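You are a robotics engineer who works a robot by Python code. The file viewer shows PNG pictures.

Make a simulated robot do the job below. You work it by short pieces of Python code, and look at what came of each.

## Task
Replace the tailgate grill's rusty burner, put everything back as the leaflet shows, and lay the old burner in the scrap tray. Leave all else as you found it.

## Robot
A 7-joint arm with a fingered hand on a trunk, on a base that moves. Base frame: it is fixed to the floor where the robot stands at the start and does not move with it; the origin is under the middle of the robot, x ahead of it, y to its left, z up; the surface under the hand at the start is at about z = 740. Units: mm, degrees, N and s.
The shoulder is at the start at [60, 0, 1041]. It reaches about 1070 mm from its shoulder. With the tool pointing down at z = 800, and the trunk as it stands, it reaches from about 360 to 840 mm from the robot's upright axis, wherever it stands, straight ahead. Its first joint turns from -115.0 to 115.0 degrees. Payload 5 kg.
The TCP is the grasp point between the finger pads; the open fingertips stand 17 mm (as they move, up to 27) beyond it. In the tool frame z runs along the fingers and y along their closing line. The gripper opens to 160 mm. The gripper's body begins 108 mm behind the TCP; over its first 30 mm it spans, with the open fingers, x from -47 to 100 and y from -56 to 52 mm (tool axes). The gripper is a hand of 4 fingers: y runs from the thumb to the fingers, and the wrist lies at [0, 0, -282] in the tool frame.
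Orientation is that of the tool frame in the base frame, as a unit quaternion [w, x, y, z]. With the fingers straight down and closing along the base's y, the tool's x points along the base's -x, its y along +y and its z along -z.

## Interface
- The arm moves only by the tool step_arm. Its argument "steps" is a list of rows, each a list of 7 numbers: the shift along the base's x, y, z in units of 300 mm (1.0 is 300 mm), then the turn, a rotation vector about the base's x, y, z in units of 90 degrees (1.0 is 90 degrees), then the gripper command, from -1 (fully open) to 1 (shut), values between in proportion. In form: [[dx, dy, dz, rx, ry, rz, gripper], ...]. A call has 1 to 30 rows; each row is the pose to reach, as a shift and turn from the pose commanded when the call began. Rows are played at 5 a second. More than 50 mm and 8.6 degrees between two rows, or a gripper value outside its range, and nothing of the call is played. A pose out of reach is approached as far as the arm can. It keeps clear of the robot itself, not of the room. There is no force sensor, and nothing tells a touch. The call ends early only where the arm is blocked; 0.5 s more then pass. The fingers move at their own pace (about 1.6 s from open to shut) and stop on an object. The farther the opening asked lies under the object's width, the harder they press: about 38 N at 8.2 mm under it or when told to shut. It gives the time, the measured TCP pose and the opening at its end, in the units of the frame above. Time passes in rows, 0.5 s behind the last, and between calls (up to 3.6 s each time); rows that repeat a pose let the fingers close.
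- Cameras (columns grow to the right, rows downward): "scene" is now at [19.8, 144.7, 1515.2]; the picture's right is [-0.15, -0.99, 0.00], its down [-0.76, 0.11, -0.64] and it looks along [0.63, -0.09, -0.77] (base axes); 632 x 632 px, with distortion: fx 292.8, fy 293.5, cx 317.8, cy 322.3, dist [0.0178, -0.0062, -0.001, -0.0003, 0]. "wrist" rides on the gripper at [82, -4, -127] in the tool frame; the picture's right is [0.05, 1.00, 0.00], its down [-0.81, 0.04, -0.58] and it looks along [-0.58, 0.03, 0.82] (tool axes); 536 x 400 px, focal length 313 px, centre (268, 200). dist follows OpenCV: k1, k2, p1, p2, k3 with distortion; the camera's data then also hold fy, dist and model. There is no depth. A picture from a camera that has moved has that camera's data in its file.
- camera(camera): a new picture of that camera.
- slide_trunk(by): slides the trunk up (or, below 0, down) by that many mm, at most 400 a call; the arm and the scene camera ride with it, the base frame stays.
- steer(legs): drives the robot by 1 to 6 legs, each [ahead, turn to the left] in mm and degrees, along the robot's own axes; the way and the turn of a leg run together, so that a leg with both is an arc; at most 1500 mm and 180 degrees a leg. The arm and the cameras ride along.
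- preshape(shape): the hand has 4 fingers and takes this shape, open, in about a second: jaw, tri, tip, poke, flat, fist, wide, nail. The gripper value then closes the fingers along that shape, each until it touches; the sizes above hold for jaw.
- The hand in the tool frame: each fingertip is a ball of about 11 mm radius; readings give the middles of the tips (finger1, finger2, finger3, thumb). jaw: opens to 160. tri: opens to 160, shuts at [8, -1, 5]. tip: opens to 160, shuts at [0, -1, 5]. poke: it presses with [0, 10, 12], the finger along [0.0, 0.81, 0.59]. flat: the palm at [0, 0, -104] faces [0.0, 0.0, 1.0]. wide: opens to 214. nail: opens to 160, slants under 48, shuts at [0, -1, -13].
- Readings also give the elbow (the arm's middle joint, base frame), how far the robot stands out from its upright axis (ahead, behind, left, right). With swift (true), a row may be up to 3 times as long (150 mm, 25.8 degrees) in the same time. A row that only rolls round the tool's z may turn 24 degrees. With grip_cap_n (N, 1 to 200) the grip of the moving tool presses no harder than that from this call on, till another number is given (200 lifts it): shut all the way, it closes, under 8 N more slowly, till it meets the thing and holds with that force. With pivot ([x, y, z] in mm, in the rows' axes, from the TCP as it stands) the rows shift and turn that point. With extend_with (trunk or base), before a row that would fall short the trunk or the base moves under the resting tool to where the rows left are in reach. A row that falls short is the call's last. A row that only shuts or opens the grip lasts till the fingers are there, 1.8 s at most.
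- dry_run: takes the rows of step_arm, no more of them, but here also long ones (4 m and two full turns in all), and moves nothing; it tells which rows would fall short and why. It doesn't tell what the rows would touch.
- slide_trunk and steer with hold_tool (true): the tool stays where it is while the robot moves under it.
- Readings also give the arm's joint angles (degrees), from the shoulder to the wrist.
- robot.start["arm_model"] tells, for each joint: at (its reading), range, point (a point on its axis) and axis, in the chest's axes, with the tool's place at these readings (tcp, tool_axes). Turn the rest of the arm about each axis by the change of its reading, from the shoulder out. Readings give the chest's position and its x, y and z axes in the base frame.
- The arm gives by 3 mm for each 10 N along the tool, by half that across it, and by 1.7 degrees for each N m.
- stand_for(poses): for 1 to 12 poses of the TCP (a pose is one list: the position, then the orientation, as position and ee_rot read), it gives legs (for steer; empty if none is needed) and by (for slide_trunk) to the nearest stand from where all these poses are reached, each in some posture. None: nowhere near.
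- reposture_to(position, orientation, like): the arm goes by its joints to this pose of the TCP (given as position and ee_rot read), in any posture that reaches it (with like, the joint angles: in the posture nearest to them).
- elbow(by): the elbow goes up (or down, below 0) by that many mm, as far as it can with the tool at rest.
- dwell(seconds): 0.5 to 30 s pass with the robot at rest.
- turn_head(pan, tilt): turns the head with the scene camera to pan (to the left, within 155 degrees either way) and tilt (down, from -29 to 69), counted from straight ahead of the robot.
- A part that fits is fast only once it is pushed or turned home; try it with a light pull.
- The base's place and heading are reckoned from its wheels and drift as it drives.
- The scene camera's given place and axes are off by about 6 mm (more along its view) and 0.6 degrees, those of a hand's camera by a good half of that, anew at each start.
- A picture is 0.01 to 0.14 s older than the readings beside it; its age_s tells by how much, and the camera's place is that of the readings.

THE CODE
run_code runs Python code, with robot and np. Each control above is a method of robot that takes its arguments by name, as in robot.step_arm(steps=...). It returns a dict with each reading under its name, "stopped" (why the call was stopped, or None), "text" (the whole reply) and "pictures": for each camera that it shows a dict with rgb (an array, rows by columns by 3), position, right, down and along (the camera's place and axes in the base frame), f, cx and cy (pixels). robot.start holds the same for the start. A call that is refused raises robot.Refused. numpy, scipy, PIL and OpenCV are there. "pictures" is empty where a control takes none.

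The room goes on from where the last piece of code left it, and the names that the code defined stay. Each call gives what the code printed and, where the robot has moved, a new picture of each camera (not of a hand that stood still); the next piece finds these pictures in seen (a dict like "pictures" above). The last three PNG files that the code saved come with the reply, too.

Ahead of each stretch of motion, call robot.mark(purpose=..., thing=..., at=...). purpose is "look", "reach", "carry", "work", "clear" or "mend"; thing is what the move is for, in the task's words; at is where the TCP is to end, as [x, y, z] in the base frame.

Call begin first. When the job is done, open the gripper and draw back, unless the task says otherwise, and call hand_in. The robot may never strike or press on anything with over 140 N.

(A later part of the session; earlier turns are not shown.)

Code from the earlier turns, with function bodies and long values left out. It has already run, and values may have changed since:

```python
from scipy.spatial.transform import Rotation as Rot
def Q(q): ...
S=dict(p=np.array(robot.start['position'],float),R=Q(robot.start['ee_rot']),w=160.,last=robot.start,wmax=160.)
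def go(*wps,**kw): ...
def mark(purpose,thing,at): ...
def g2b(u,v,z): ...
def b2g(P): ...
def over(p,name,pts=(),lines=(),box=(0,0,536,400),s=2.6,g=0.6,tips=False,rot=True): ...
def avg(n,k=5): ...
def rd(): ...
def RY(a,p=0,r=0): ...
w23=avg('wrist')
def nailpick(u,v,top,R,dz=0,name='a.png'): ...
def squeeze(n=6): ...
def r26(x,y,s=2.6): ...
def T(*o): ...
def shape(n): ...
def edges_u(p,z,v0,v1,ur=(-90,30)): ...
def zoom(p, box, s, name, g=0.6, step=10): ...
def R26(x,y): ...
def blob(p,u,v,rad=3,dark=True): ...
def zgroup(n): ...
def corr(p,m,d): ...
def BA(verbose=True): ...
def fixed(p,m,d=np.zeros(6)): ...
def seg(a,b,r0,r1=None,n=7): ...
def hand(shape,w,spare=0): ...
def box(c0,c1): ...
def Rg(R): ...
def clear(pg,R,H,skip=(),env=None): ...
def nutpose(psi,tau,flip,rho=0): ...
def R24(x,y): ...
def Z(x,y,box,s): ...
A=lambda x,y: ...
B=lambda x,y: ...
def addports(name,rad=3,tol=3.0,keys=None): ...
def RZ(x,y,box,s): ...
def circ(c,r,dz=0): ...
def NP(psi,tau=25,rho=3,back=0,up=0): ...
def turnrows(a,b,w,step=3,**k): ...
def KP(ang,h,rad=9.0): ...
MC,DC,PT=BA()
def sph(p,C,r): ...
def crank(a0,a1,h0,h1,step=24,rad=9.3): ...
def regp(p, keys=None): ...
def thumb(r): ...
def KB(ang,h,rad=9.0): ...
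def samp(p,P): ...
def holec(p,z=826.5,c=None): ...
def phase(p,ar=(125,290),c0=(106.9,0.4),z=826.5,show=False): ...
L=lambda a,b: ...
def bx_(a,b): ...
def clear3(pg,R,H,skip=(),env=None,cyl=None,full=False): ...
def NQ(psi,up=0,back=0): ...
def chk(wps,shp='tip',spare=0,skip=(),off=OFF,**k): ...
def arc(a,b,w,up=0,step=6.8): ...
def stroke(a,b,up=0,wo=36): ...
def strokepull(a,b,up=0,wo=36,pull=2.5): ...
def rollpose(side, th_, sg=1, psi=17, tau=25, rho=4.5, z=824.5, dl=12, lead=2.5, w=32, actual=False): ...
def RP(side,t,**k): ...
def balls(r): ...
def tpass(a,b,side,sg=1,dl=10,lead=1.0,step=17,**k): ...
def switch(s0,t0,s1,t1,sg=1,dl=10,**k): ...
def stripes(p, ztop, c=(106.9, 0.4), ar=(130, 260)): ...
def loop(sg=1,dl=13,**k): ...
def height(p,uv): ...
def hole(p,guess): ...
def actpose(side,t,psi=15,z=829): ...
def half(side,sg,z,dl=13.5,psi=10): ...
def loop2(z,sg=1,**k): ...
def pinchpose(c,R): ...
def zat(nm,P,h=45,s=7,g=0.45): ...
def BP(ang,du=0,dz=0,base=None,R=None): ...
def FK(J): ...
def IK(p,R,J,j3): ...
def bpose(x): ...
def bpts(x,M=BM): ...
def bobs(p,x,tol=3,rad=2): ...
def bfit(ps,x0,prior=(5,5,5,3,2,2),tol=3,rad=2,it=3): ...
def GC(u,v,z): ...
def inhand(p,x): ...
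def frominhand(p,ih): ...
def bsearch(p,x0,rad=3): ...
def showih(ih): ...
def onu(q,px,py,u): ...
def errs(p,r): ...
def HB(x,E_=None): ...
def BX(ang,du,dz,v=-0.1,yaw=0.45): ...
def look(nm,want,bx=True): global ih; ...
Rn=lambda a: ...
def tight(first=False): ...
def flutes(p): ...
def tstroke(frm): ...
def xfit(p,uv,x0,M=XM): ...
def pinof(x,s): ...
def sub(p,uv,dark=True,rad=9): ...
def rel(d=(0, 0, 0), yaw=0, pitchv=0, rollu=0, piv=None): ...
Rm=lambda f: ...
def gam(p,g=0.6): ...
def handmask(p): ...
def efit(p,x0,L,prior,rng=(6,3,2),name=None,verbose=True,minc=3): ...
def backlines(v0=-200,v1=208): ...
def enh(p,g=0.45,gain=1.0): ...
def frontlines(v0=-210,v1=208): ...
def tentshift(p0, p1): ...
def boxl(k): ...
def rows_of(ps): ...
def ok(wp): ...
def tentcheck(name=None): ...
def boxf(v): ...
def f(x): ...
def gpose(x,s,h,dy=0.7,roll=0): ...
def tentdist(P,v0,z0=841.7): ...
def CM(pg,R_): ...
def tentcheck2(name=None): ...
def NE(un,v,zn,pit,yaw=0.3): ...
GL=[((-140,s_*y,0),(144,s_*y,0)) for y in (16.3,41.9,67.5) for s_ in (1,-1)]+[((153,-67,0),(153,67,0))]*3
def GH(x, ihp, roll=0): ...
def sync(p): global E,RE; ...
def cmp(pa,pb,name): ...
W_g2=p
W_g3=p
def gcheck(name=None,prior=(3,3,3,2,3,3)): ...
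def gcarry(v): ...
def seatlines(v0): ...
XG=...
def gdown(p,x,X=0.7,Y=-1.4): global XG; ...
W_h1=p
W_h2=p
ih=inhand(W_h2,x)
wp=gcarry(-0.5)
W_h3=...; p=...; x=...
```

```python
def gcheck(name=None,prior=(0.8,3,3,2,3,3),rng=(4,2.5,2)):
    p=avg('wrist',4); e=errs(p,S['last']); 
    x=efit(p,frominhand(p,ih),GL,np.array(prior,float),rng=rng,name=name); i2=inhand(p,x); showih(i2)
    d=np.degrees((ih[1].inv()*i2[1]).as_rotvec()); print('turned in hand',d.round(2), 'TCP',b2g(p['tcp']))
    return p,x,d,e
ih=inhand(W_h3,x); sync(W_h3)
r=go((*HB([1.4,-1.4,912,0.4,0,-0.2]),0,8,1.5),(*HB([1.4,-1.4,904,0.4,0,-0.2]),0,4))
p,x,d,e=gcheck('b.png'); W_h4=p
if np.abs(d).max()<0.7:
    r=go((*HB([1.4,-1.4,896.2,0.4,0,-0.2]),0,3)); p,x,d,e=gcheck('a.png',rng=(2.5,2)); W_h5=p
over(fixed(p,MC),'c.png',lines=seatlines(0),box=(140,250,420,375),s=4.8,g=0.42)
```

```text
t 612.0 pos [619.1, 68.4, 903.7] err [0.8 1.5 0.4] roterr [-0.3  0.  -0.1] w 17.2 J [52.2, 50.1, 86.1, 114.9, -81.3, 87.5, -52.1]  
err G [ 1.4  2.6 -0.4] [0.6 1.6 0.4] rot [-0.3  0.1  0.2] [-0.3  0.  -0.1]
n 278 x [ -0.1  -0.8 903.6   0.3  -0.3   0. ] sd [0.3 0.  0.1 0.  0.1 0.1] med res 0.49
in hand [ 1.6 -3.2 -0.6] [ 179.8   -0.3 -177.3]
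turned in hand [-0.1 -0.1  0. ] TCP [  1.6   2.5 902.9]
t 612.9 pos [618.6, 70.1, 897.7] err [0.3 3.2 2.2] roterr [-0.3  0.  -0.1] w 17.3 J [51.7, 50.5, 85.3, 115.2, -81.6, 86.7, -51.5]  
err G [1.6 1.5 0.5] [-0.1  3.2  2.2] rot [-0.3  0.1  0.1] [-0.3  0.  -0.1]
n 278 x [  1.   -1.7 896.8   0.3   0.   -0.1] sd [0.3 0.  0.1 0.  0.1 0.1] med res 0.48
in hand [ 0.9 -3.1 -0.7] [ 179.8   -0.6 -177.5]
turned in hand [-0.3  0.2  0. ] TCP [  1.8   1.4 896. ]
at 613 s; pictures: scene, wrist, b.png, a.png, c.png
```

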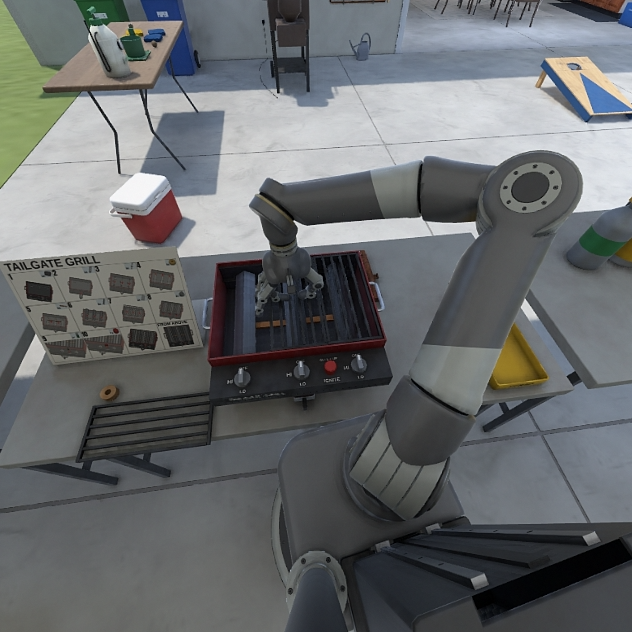

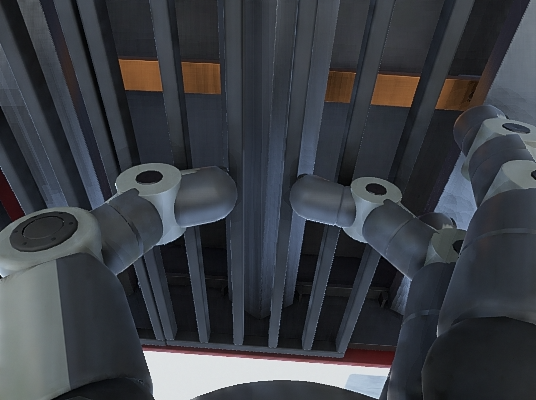

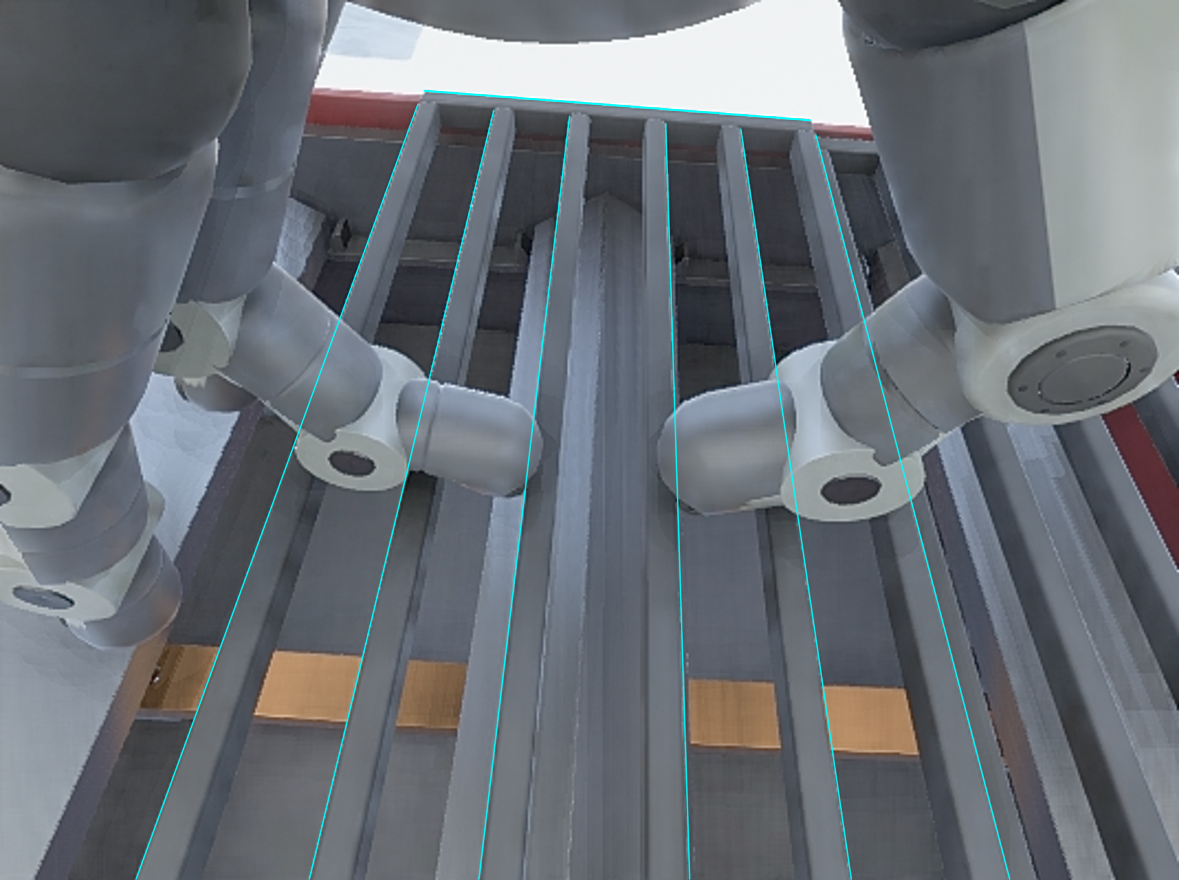

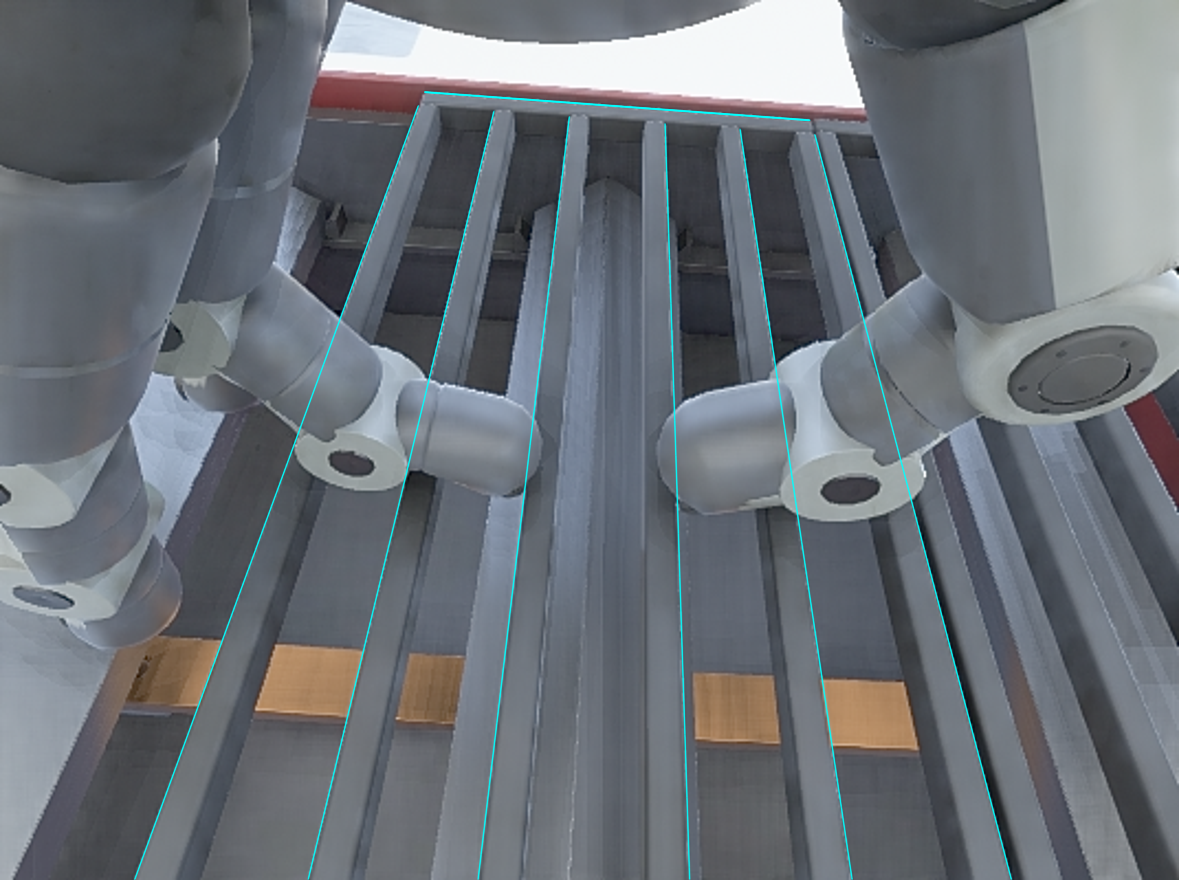

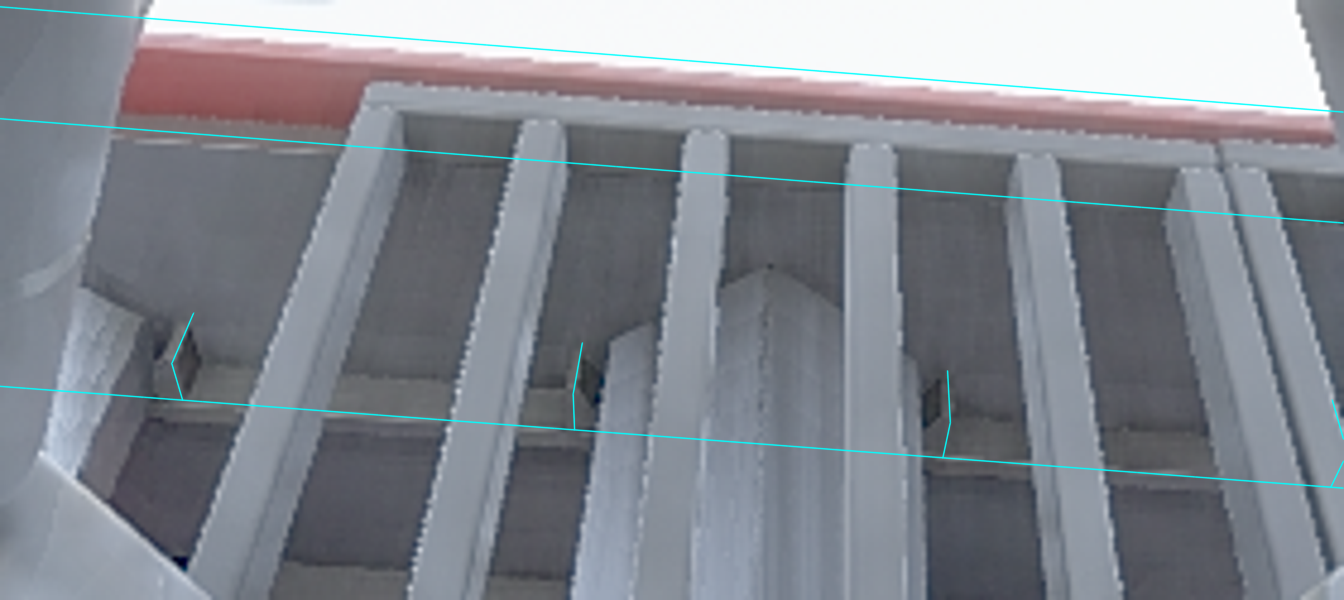

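```python
mark('clear','middle grate',g2b(1,1,925))
r=go((None,None,24),(None,None,36),(*rel((0,0,8)),38,8))
p=avg('wrist',4); W_h6=p; x=efit(p,[1.2,-1.5,897,0.3,0,0],GL,np.array([2,3,3,2,1,1.5]),rng=(2.5,2),name='b.png'); print(r['fingertips'])
if abs(x[2]-897)<1.8 and abs(x[4])<0.5 and abs(x[5])<0.8:
    E=np.array([0.8,2.5,0.5]); RE=np.array([-0.15,-0.25,0.3])
    XG=[-242.3,397.5,749.3,90.3,0,0]
    wp=[(g2b(-12,25,945),RY(4),38,30),(g2b(-130,175,950),RY(34),38,48),(g2b(-215,320,915),RY(68),38,45),(*GH(XG,[0.5,-1.5,60],-0.5),38,45),(*GH(XG,[0.5,-1.5,9],-0.5),38,26)]
    if ok(wp):
        mark('reach','left grate',g2b(-244,397,745))
        r=go(*wp)
        p=avg('wrist',5); e=errs(p,r); print(r['fingertips'],b2g(p['tcp'])); W_i0=p
        x=efit(p,XG,GL,np.array([4,3,3,2,0.5,1.5]),rng=(5,3,2),name='a.png'); showih(inhand(p,x))
```

```text
t 614.8 pos [619.5, 68.7, 902.6] err [ 1.2  1.8 -0.9] roterr [-0.3  0.  -0.1] w 39.2 J [52.1, 49.9, 85.9, 114.9, -81.0, 87.1, -52.2]  
n 282 x [  1.3  -0.6 898.3   0.7   0.8   0. ] sd [0.3 0.  0.1 0.  0.1 0.1] med res 0.6
[[30.4, 124.6, -15.2], [0.4, 31.1, -11.3], [-30.7, 123.5, -13.4], [-0.4, -30.9, -14.4]]
at 615 s; pictures: scene, wrist, b.png
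```

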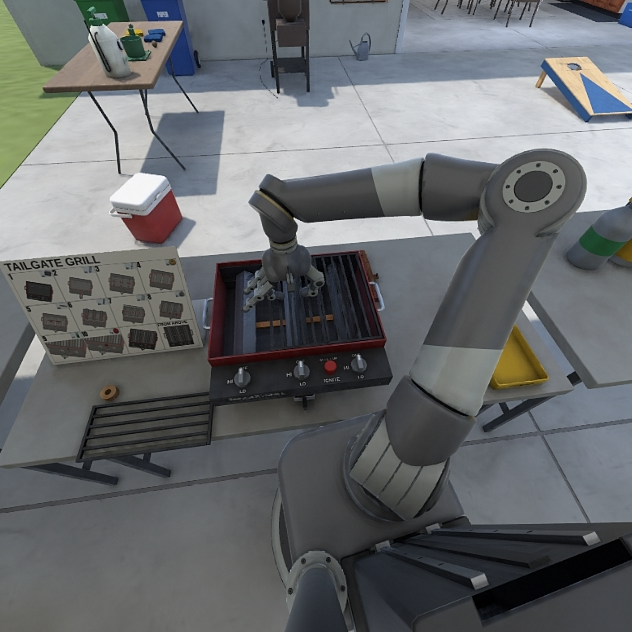

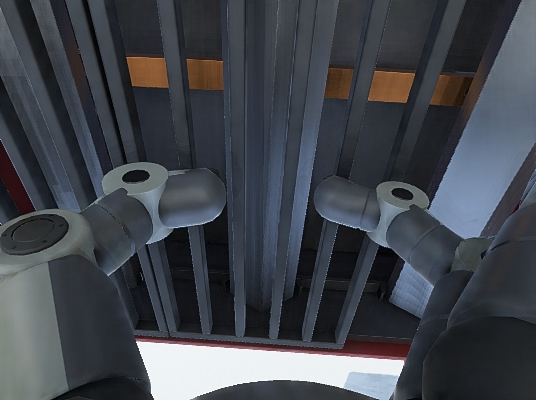

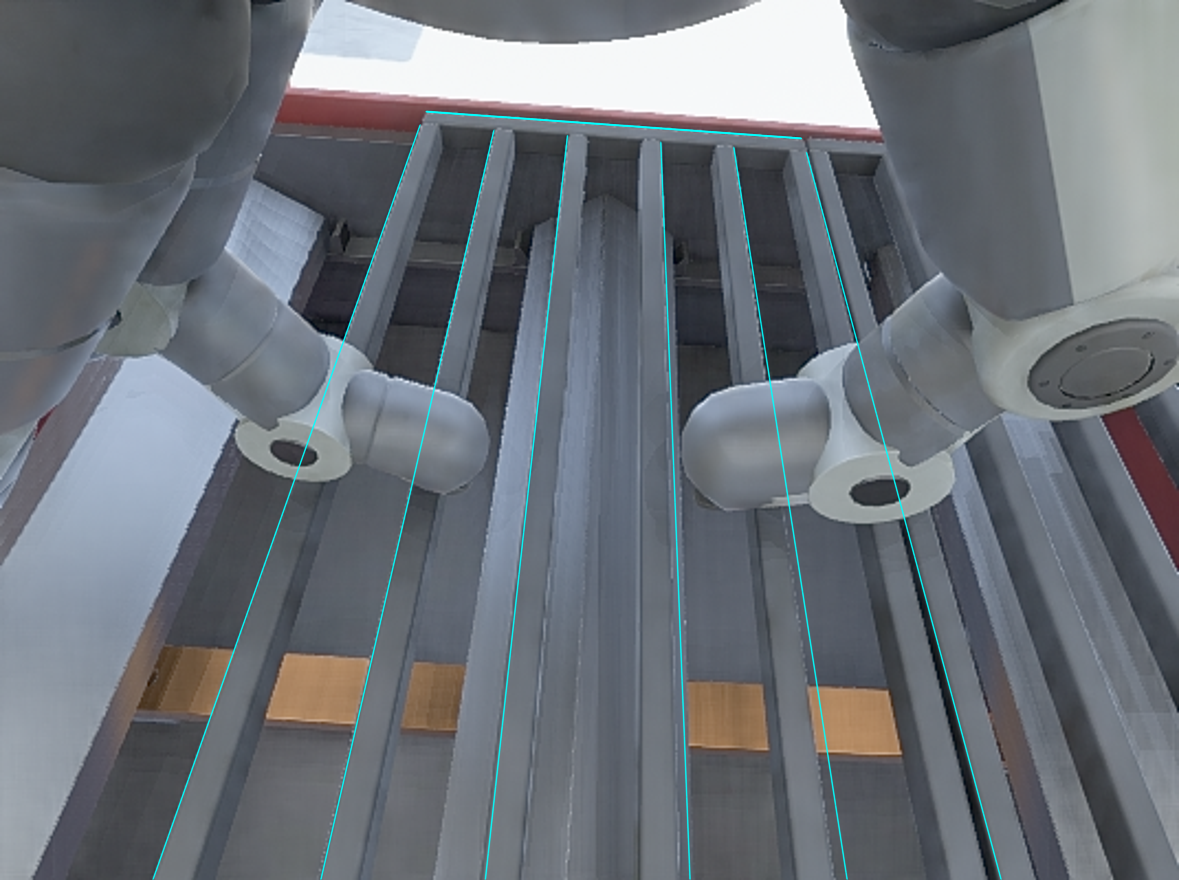

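```python
GL2=[l for l in GL if not (l[0][1]==-67.5 and l[1][1]==-67.5)]
x=efit(W_h6,[1.2,0,896,0.3,0,0],GL2,np.array([2,3,3,2,1,1.5]),rng=(3,2,2),name='b.png')
if abs(x[2]-897)<1.8 and abs(x[4])<0.4 and abs(x[5])<0.8:
    E=np.array([0.8,2.5,0.5]); RE=np.array([-0.15,-0.25,0.3])
    XG=[-242.3,397.5,749.3,90.3,0,0]
    wp=[(g2b(-12,25,945),RY(4),38,30),(g2b(-130,175,950),RY(34),38,48),(g2b(-215,320,915),RY(68),38,45),(*GH(XG,[0.5,-1.5,60],-0.5),38,45),(*GH(XG,[0.5,-1.5,9],-0.5),38,26)]
    if ok(wp):
        mark('reach','left grate',g2b(-244,397,745))
        r=go(*wp)
        p=avg('wrist',5); e=errs(p,r); print(r['fingertips'],b2g(p['tcp'])); W_i0=p
        x=efit(p,XG,GL,np.array([4,3,3,2,0.5,1.5]),rng=(5,3,2),name='a.png'); showih(inhand(p,x))
```

```text
n 266 x [  0.8   0.2 896.6   0.3   0.   -0.1] sd [0.4 0.  0.1 0.  0.1 0.1] med res 0.49
every row is in reach
t 618.6 pos [429.0, 492.8, 758.8] err [1.9 1.7 1. ] roterr [ 0.4 -0.1  0.1] w 38.0 J [-14.9, 66.9, 69.7, 100.6, -92.3, 79.3, -87.9]  
err G [2.  0.1 1.4] [1.6 2.  1. ] rot [ 0.2 -0.1  0.5] [ 0.4 -0.1  0.1]
[[30.4, 124.6, -15.2], [0.6, 30.0, -11.3], [-30.3, 122.2, -13.7], [0.3, -30.7, -12.8]] [-242.7  395.6  759.2]
n 301 x [-240.4  397.4  749.4   90.3    0.1   -0.1] sd [0.  0.3 0.1 0.  0.1 0.1] med res 0.49
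in hand [-1.8 -2.2  9.9] [-179.8   -0.5 -179.8]
at 619 s; pictures: scene, wrist, b.png, a.png
```

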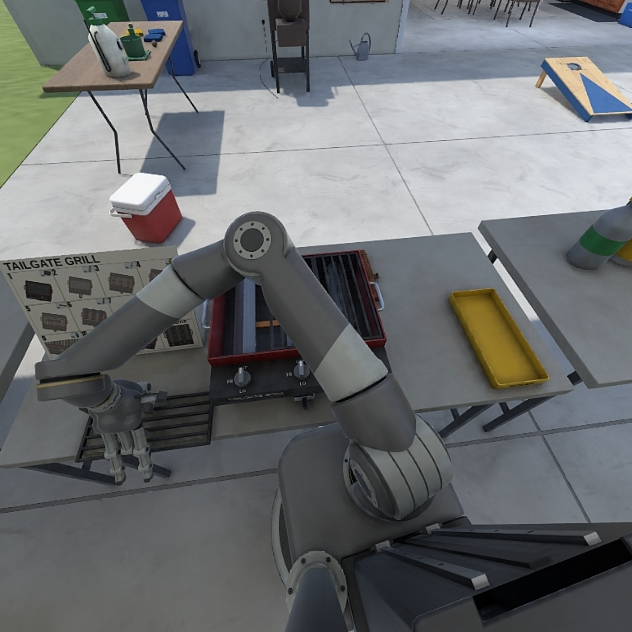

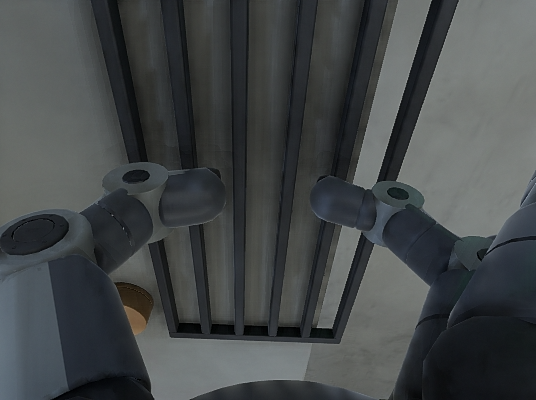

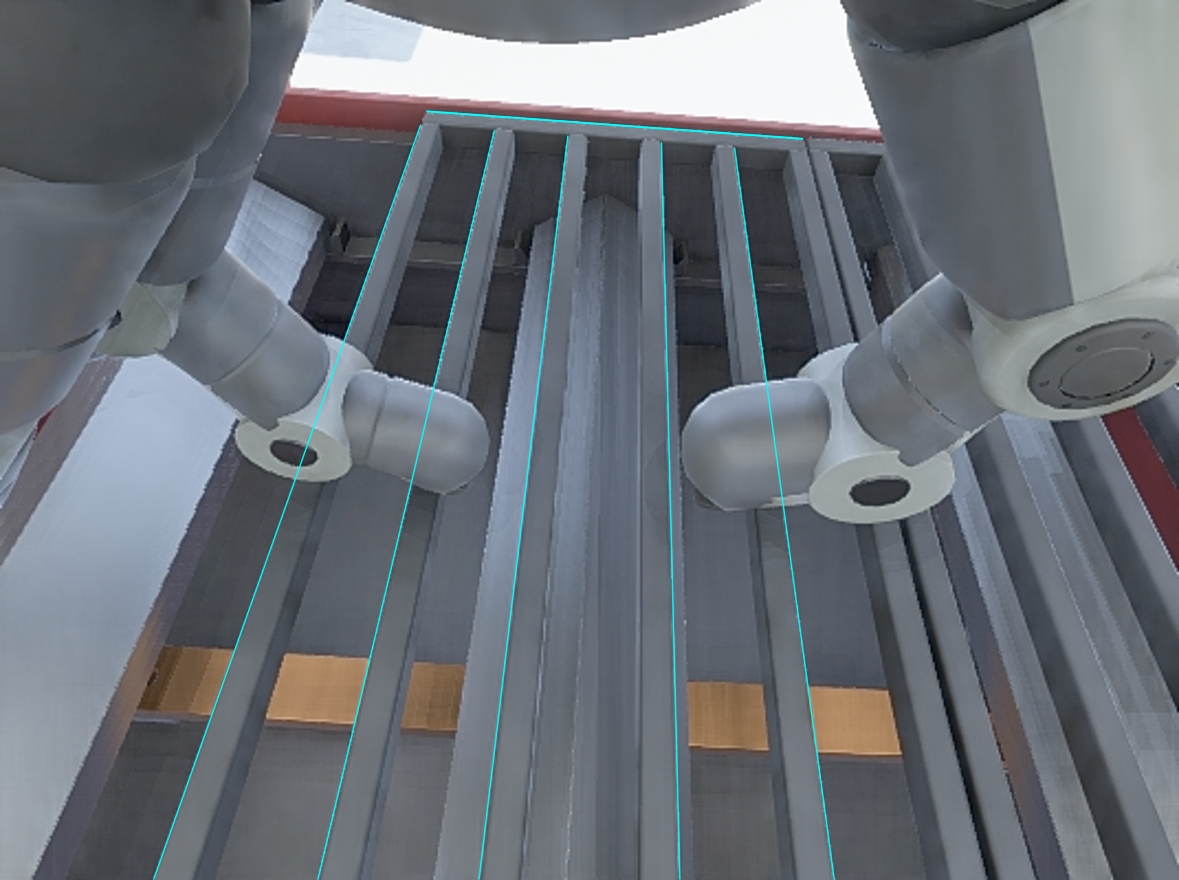

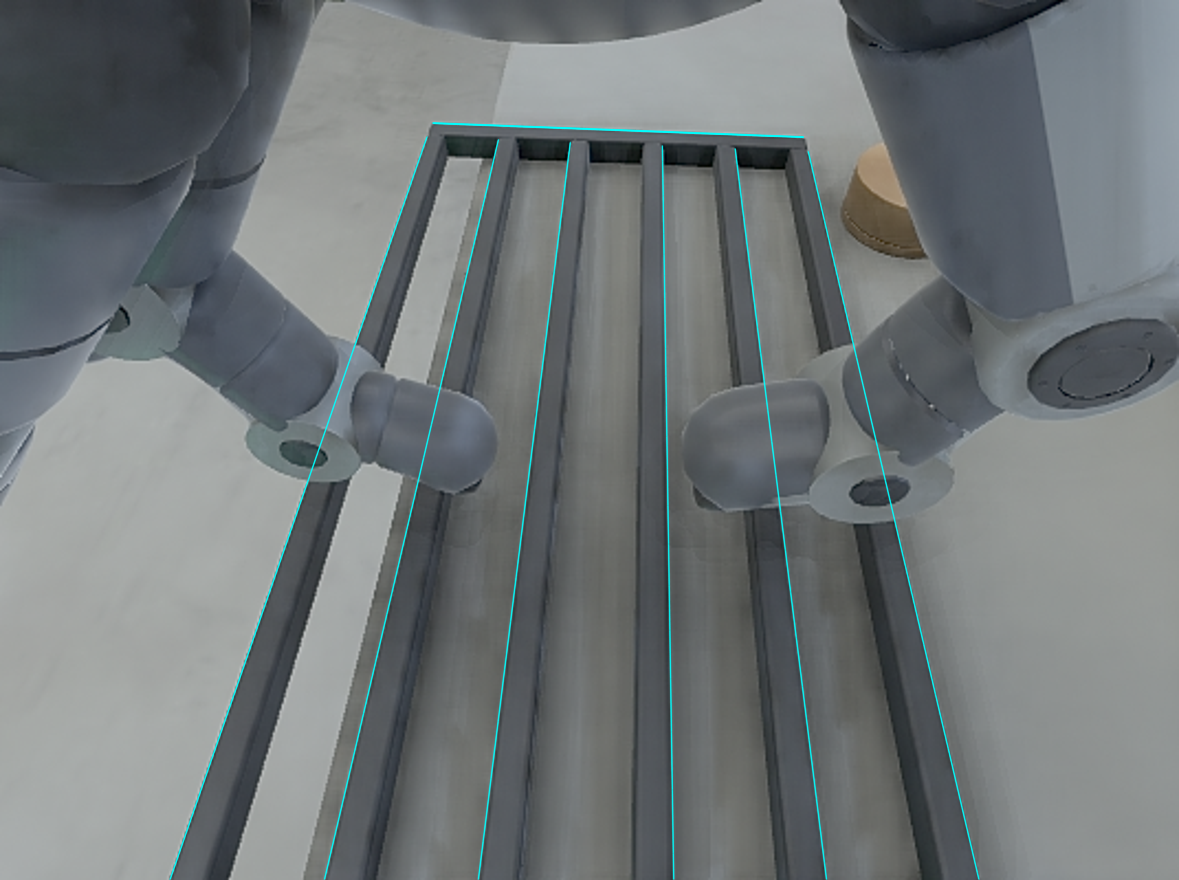

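```python
p,x=gdown(p,x,X=0.3,Y=-1.3); W_i1=p
```

```text
t 620.3 pos [429.3, 497.1, 745.0] err [0.9 4.  2.1] roterr [ 0.2 -0.3  0.3] w 22.2 J [-16.4, 67.8, 68.1, 99.5, -92.9, 78.8, -87.4]  
err G [1.  2.3 2. ] [0.4 4.1 2.1] rot [ 0.1 -0.4  0.6] [ 0.2 -0.3  0.3]
[[30.0, 120.4, -12.5], [0.3, 18.1, -14.4], [-30.0, 120.9, -10.8], [-0.5, -25.0, -14.2]] [-242.7  400.   745. ]
n 264 x [-239.6  399.8  746.6   90.    -0.6   -0.1] sd [0.  0.3 0.1 0.  0.1 0.1] med res 0.89
in hand [ 0.2 -3.1 -1.6] [-179.5    0.7 -179.3]
at 620 s; pictures: scene, wrist, a.png
```

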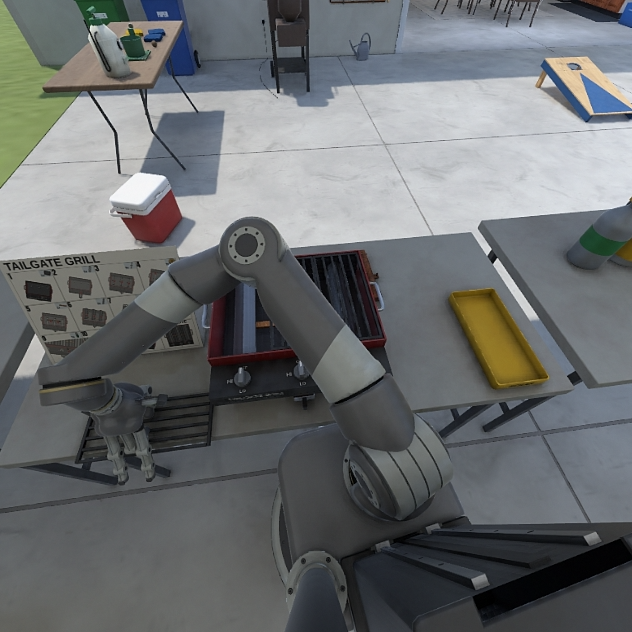

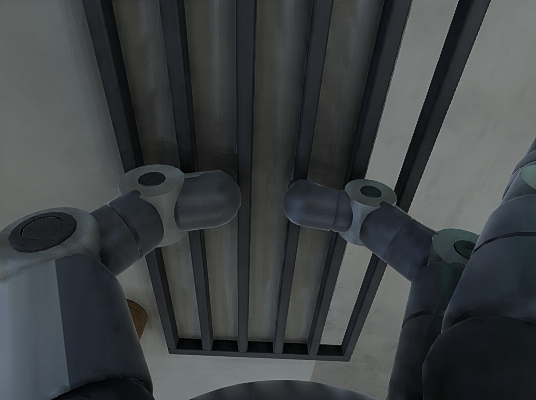

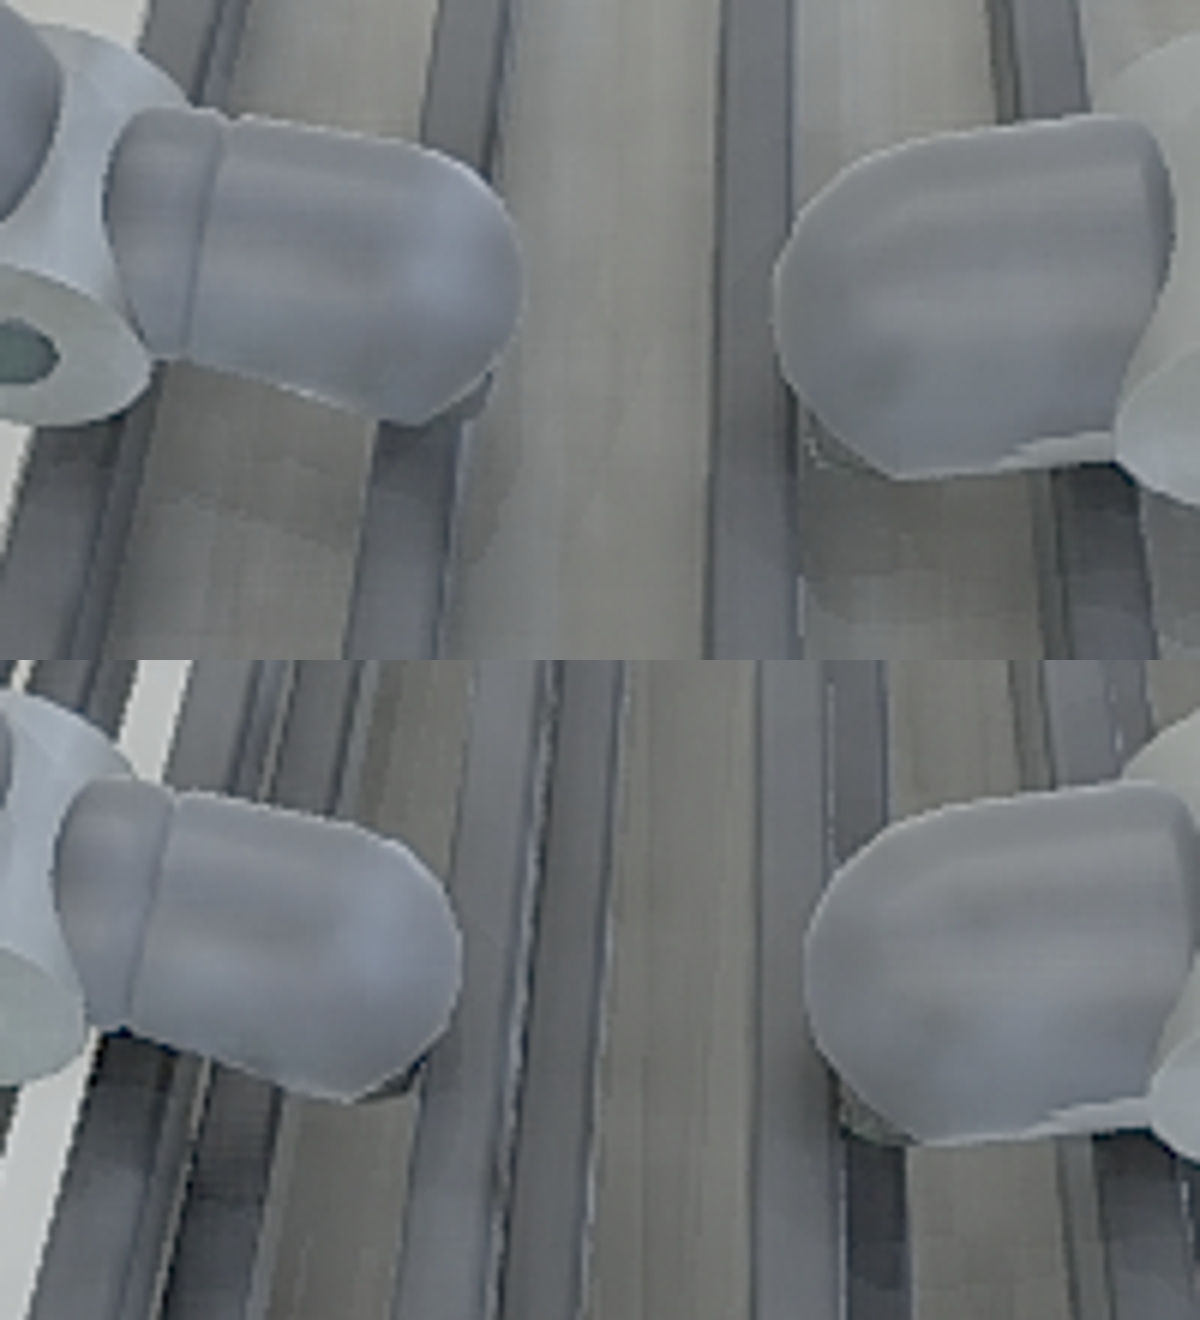

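```python
x=efit(W_i1,[-243.3,399.5,749,90.4,0,0],GL,np.array([3,3,2,2,0.3,1.]),rng=(4,2,2),name='b.png'); showih(inhand(W_i1,x))
XG=x.copy(); XG[4:]=0
mark('mend','left grate',g2b(-245,399,745))
E=np.array([1.0,2.3,0.8]); RE=np.array([0.1,-0.4,0.6])
r=go((*rel((0,0,6)),28,3),(*GH(XG,[0.3,-1.5,3],-0.7),38,3),(None,None,38))
p=avg('wrist',4); e=errs(p,r); print(r['fingertips'],b2g(p['tcp'])); W_i2=p
x=efit(p,XG,GL,np.array([4,3,3,2,0.5,1.5]),rng=(5,3,2)); showih(inhand(p,x))
cmp(p,W_g2,'a.png')
```

```text
n 284 x [-244.   398.4  749.2   90.3    0.1   -0.2] sd [0.  0.3 0.1 0.  0.1 0.1] med res 0.48
in hand [ 1.5  1.3 -4.3] [-179.9   -0.1 -179.4]
t 621.7 pos [426.3, 494.7, 752.3] err [0.9 2.5 0.9] roterr [-0.2 -0.3 -0.1] w 38.2 J [-16.1, 67.0, 68.6, 100.2, -92.3, 79.1, -86.9]  
err G [1.2 2.1 0.4] [0.6 2.6 0.9] rot [-0.1 -0.6  0.2] [-0.2 -0.3 -0.1]
[[29.3, 123.5, -14.7], [-0.3, 30.3, -11.9], [-30.1, 124.4, -15.1], [0.3, -30.5, -13.5]] [-245.3  398.5  751.9]
n 300 x [-243.6  399.1  748.9   90.3    0.1   -0.3] sd [0.  0.3 0.1 0.  0.1 0.1] med res 0.47
in hand [-0.6 -1.7  3. ] [ 179.6    0.  -179.4]
at 622 s; pictures: scene, wrist, b.png, a.png
```

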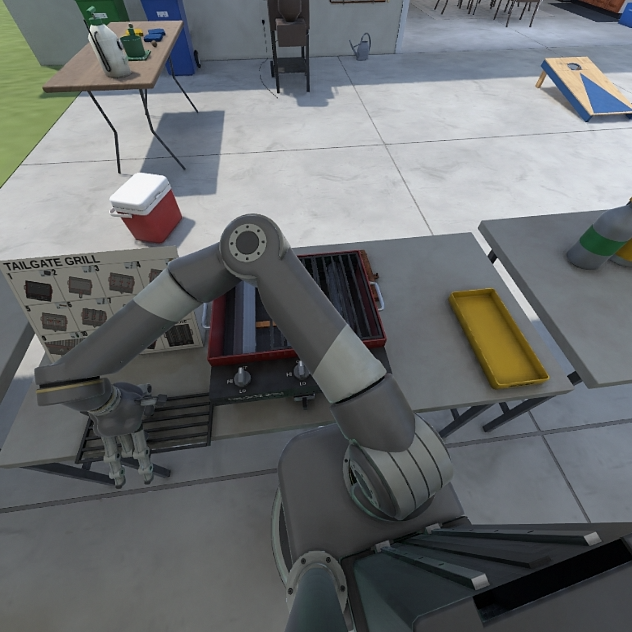

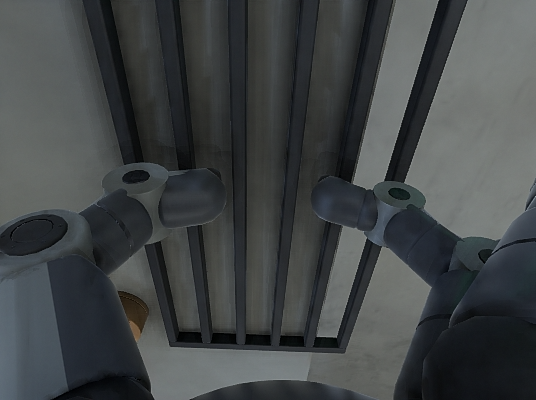

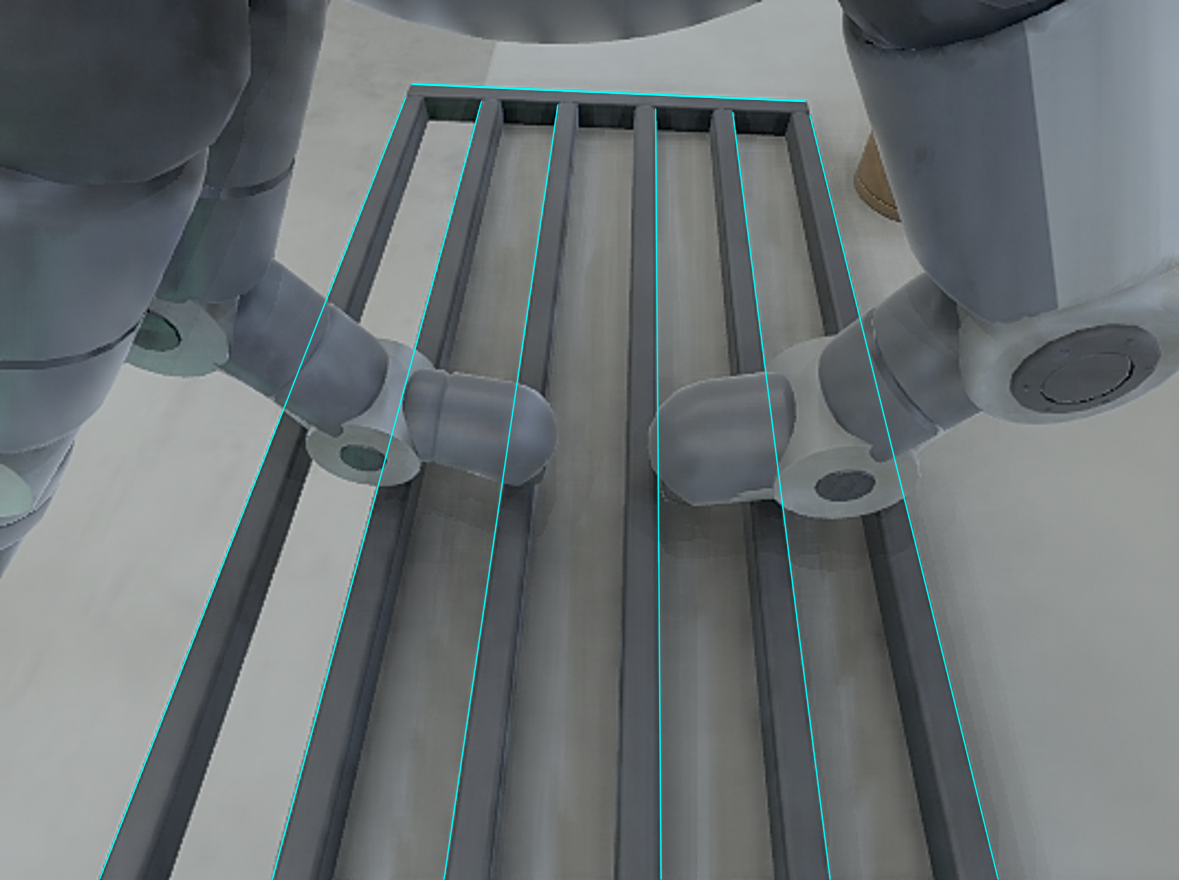

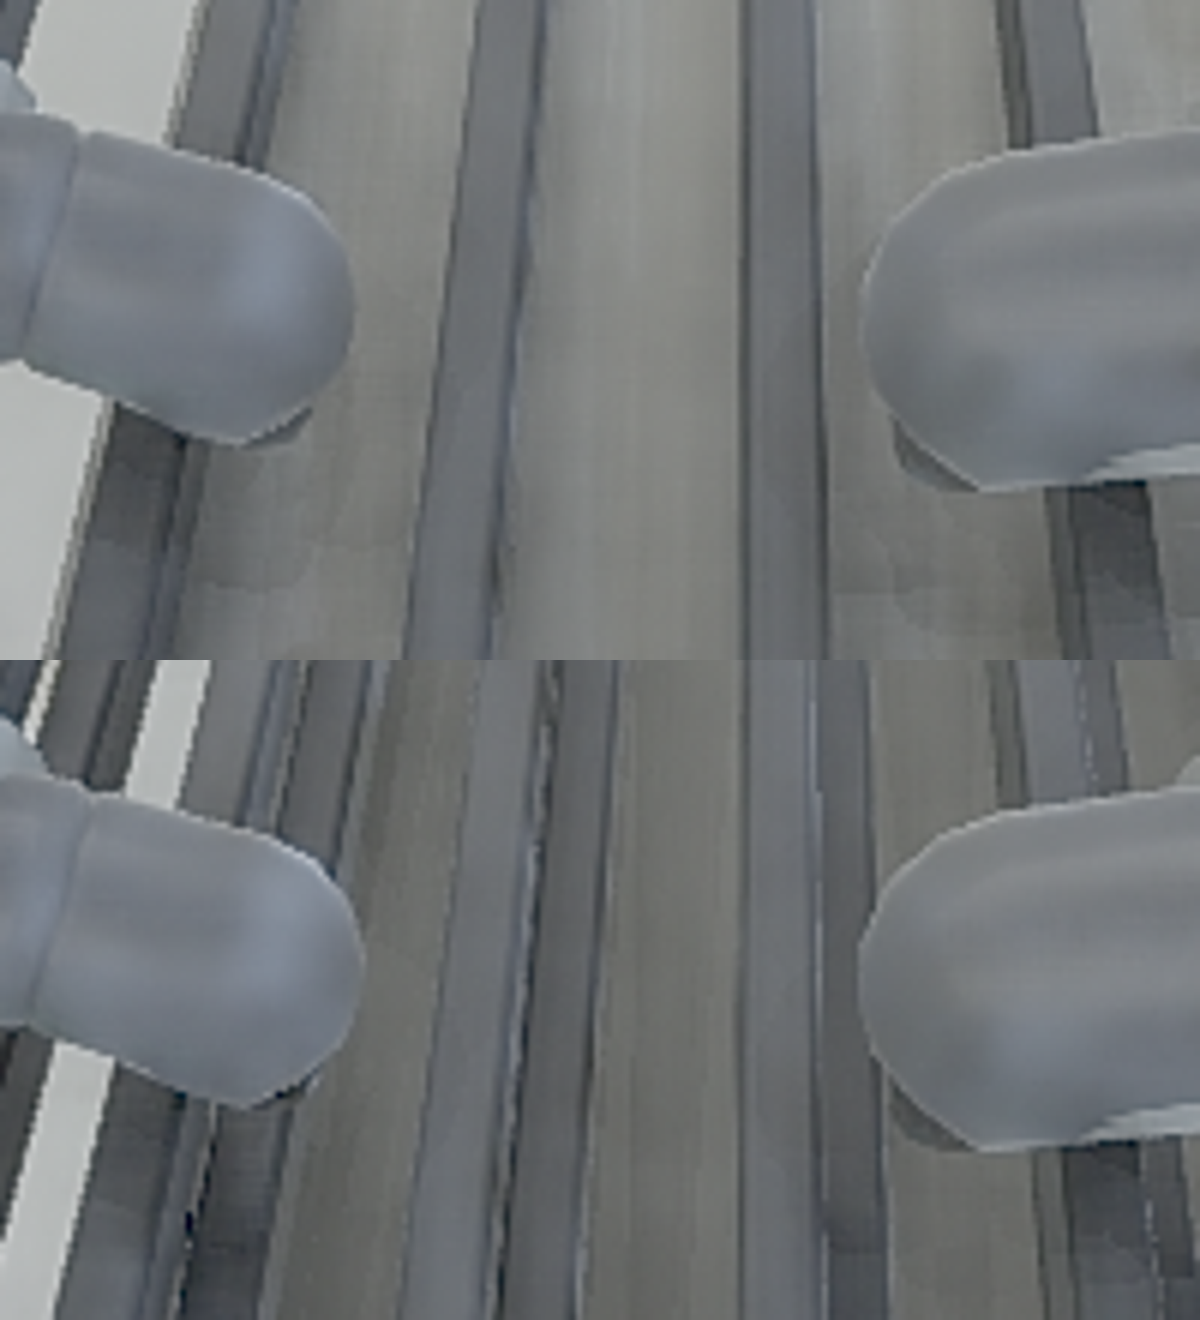

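```python
sync(p); XG=x.copy(); XG[4:]=0; X,Y=0.3,-1.8
r=go((*GH(XG,[X,Y,-2.6],-0.6),38,3),(*GH(XG,[X,Y,-3.4],-0.6),38,1.5),(*GH(XG,[X,Y,-4.0],-0.6),32,2),(*GH(XG,[X,Y,-4.7],-0.6),28,2),(*GH(XG,[X,Y,-5.0],-0.6),28,2))
p=avg('wrist',4); e=errs(p,r); print(r['fingertips'],b2g(p['tcp'])); W_i3=p
x=efit(p,XG,GL,np.array([4,3,3,2,0.5,1.5]),rng=(6,3,2)); showih(inhand(p,x))
cmp(p,W_g3,'a.png')
```

```text
t 623.8 pos [426.9, 495.1, 744.9] err [1.4 1.9 1.5] roterr [-0.1 -0.2  0. ] w 26.9 J [-16.1, 68.4, 68.7, 99.7, -93.4, 79.2, -87.3]  
err G [1.  1.4 1.9] [1.1 2.1 1.5] rot [-0.1 -0.3  0.3] [-0.1 -0.2  0. ]
[[29.3, 123.5, -14.7], [0.7, 24.1, -12.7], [-30.1, 123.6, -14.0], [0.2, -25.6, -13.9]] [-245.5  398.8  745.3]
n 287 x [-244.3  397.8  748.9   90.3    0.2   -0.2] sd [0.  0.3 0.1 0.  0.1 0.1] med res 0.49
in hand [ 0.9 -1.2 -3.6] [-179.9   -0.  -179.9]
at 624 s; pictures: scene, wrist, a.png
```

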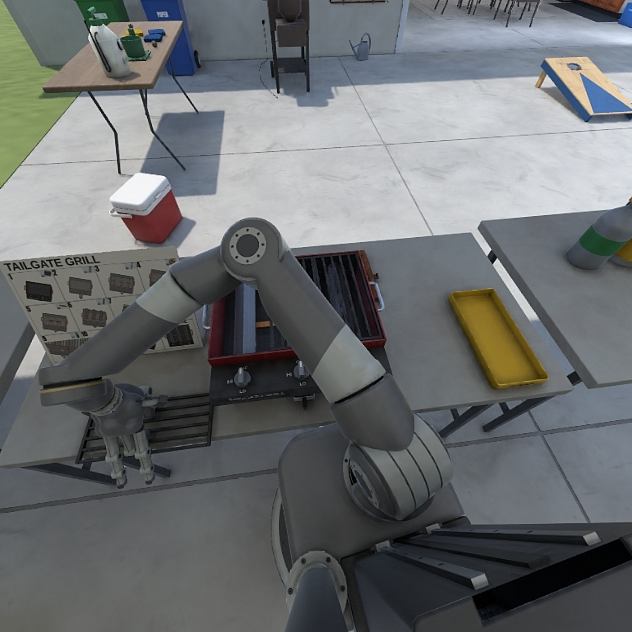

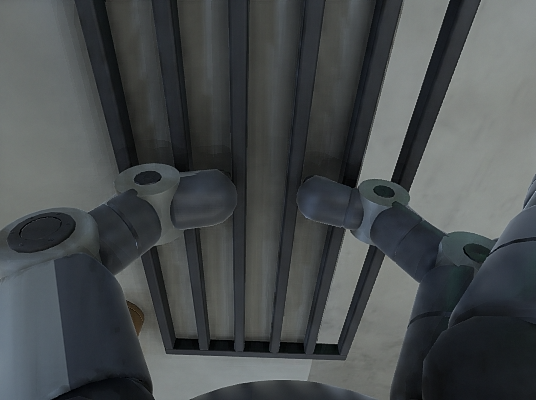

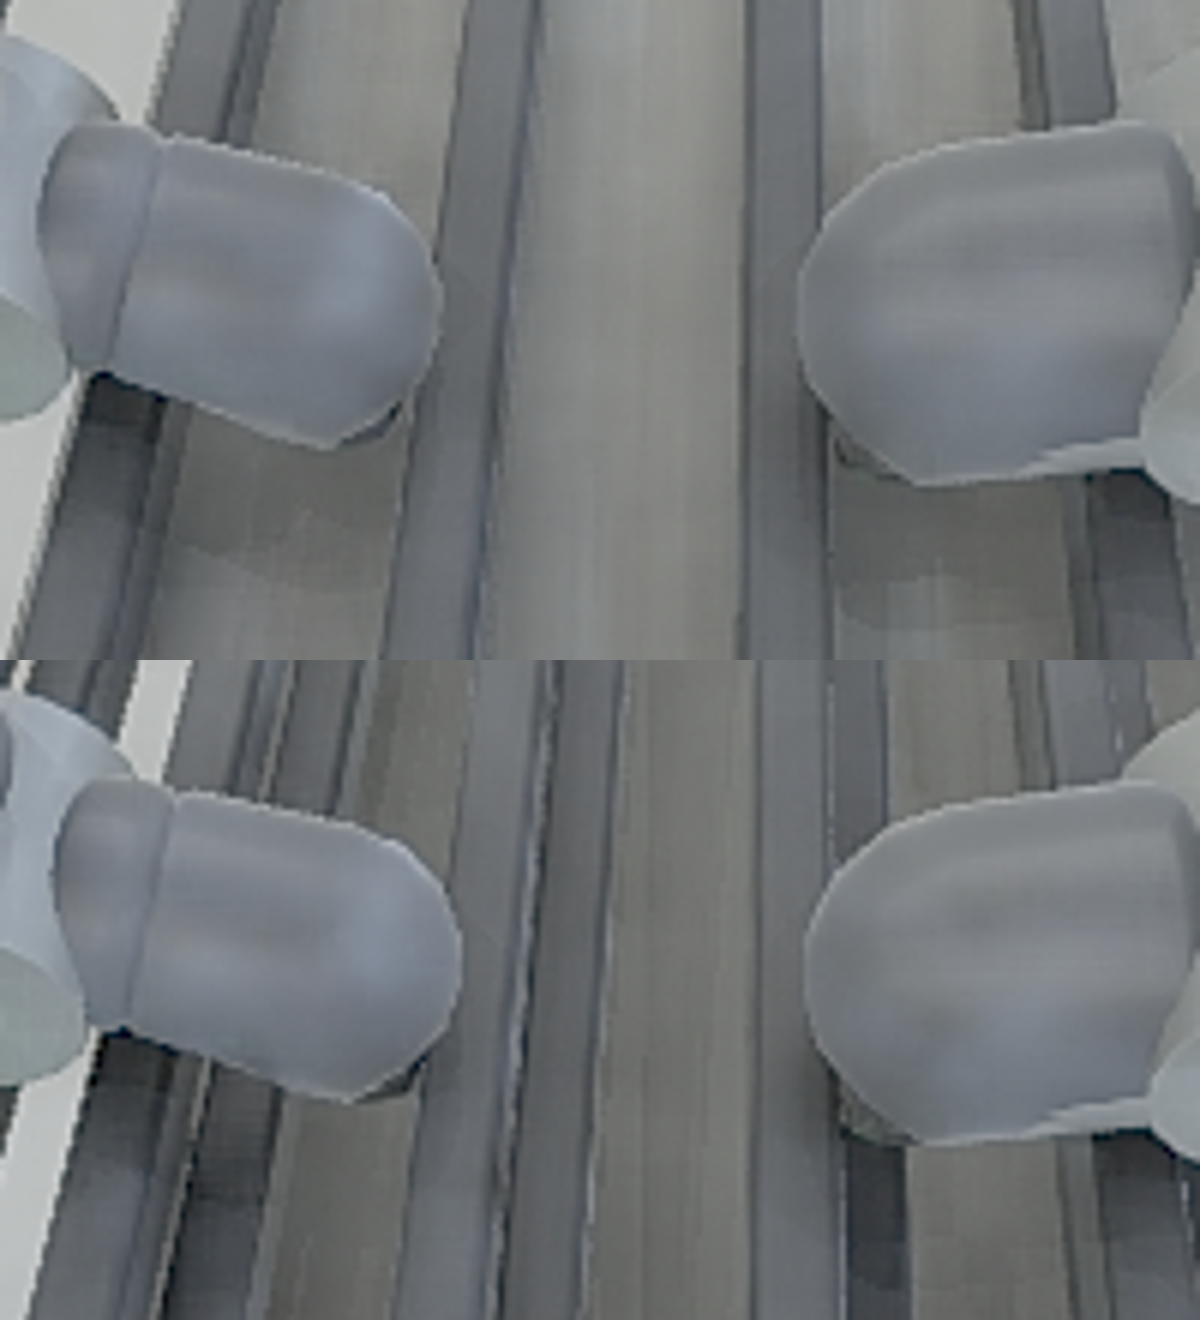

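```python
ih=inhand(W_i3,x); ih=(np.array([ih[0][0],-2.3,-1.3]),ih[1]*Rot.from_euler('x',1.5,degrees=True))
mark('carry','left grate',g2b(1,141,897))
r=go((*rel((0,0,-0.4)),24),*[(None,None,0)]*6,(*rel((0,0,5)),0,1.7),(*rel((0,0,10)),0,2.5),(*rel((0,0,30)),0,5),grip_cap_n=200)
print(r['fingertips']); p,x,d,e=gcheck('a.png',prior=(2,3,3,2,3,3),rng=(8,4,2)); W_i4=p
```

```text
t 627.8 pos [427.5, 495.6, 774.3] err [2.  2.4 0.9] roterr [ 0.1 -0.4  0.1] w 18.9 J [-15.4, 65.6, 70.3, 99.9, -90.9, 80.7, -89.1]  
[[30.6, 94.6, 4.3], [-0.4, 21.4, -10.2], [-30.3, 94.3, 5.0], [-0.1, -25.5, -11.6]]
err G [ 1.6  2.9 -0.4] [1.7 2.7 0.9] rot [-0.1 -0.2  0.4] [ 0.1 -0.4  0.1]
n 282 x [-243.4  399.6  774.5   90.5    0.2    2. ] sd [0.  0.3 0.1 0.  0.1 0.1] med res 0.47
in hand [ 0.7 -1.5 -1.4] [ 180.    -0.1 -177.7]
turned in hand [0.7 0.1 0.1] TCP [-244.9  400.3  773. ]
at 628 s; pictures: scene, wrist, a.png
```

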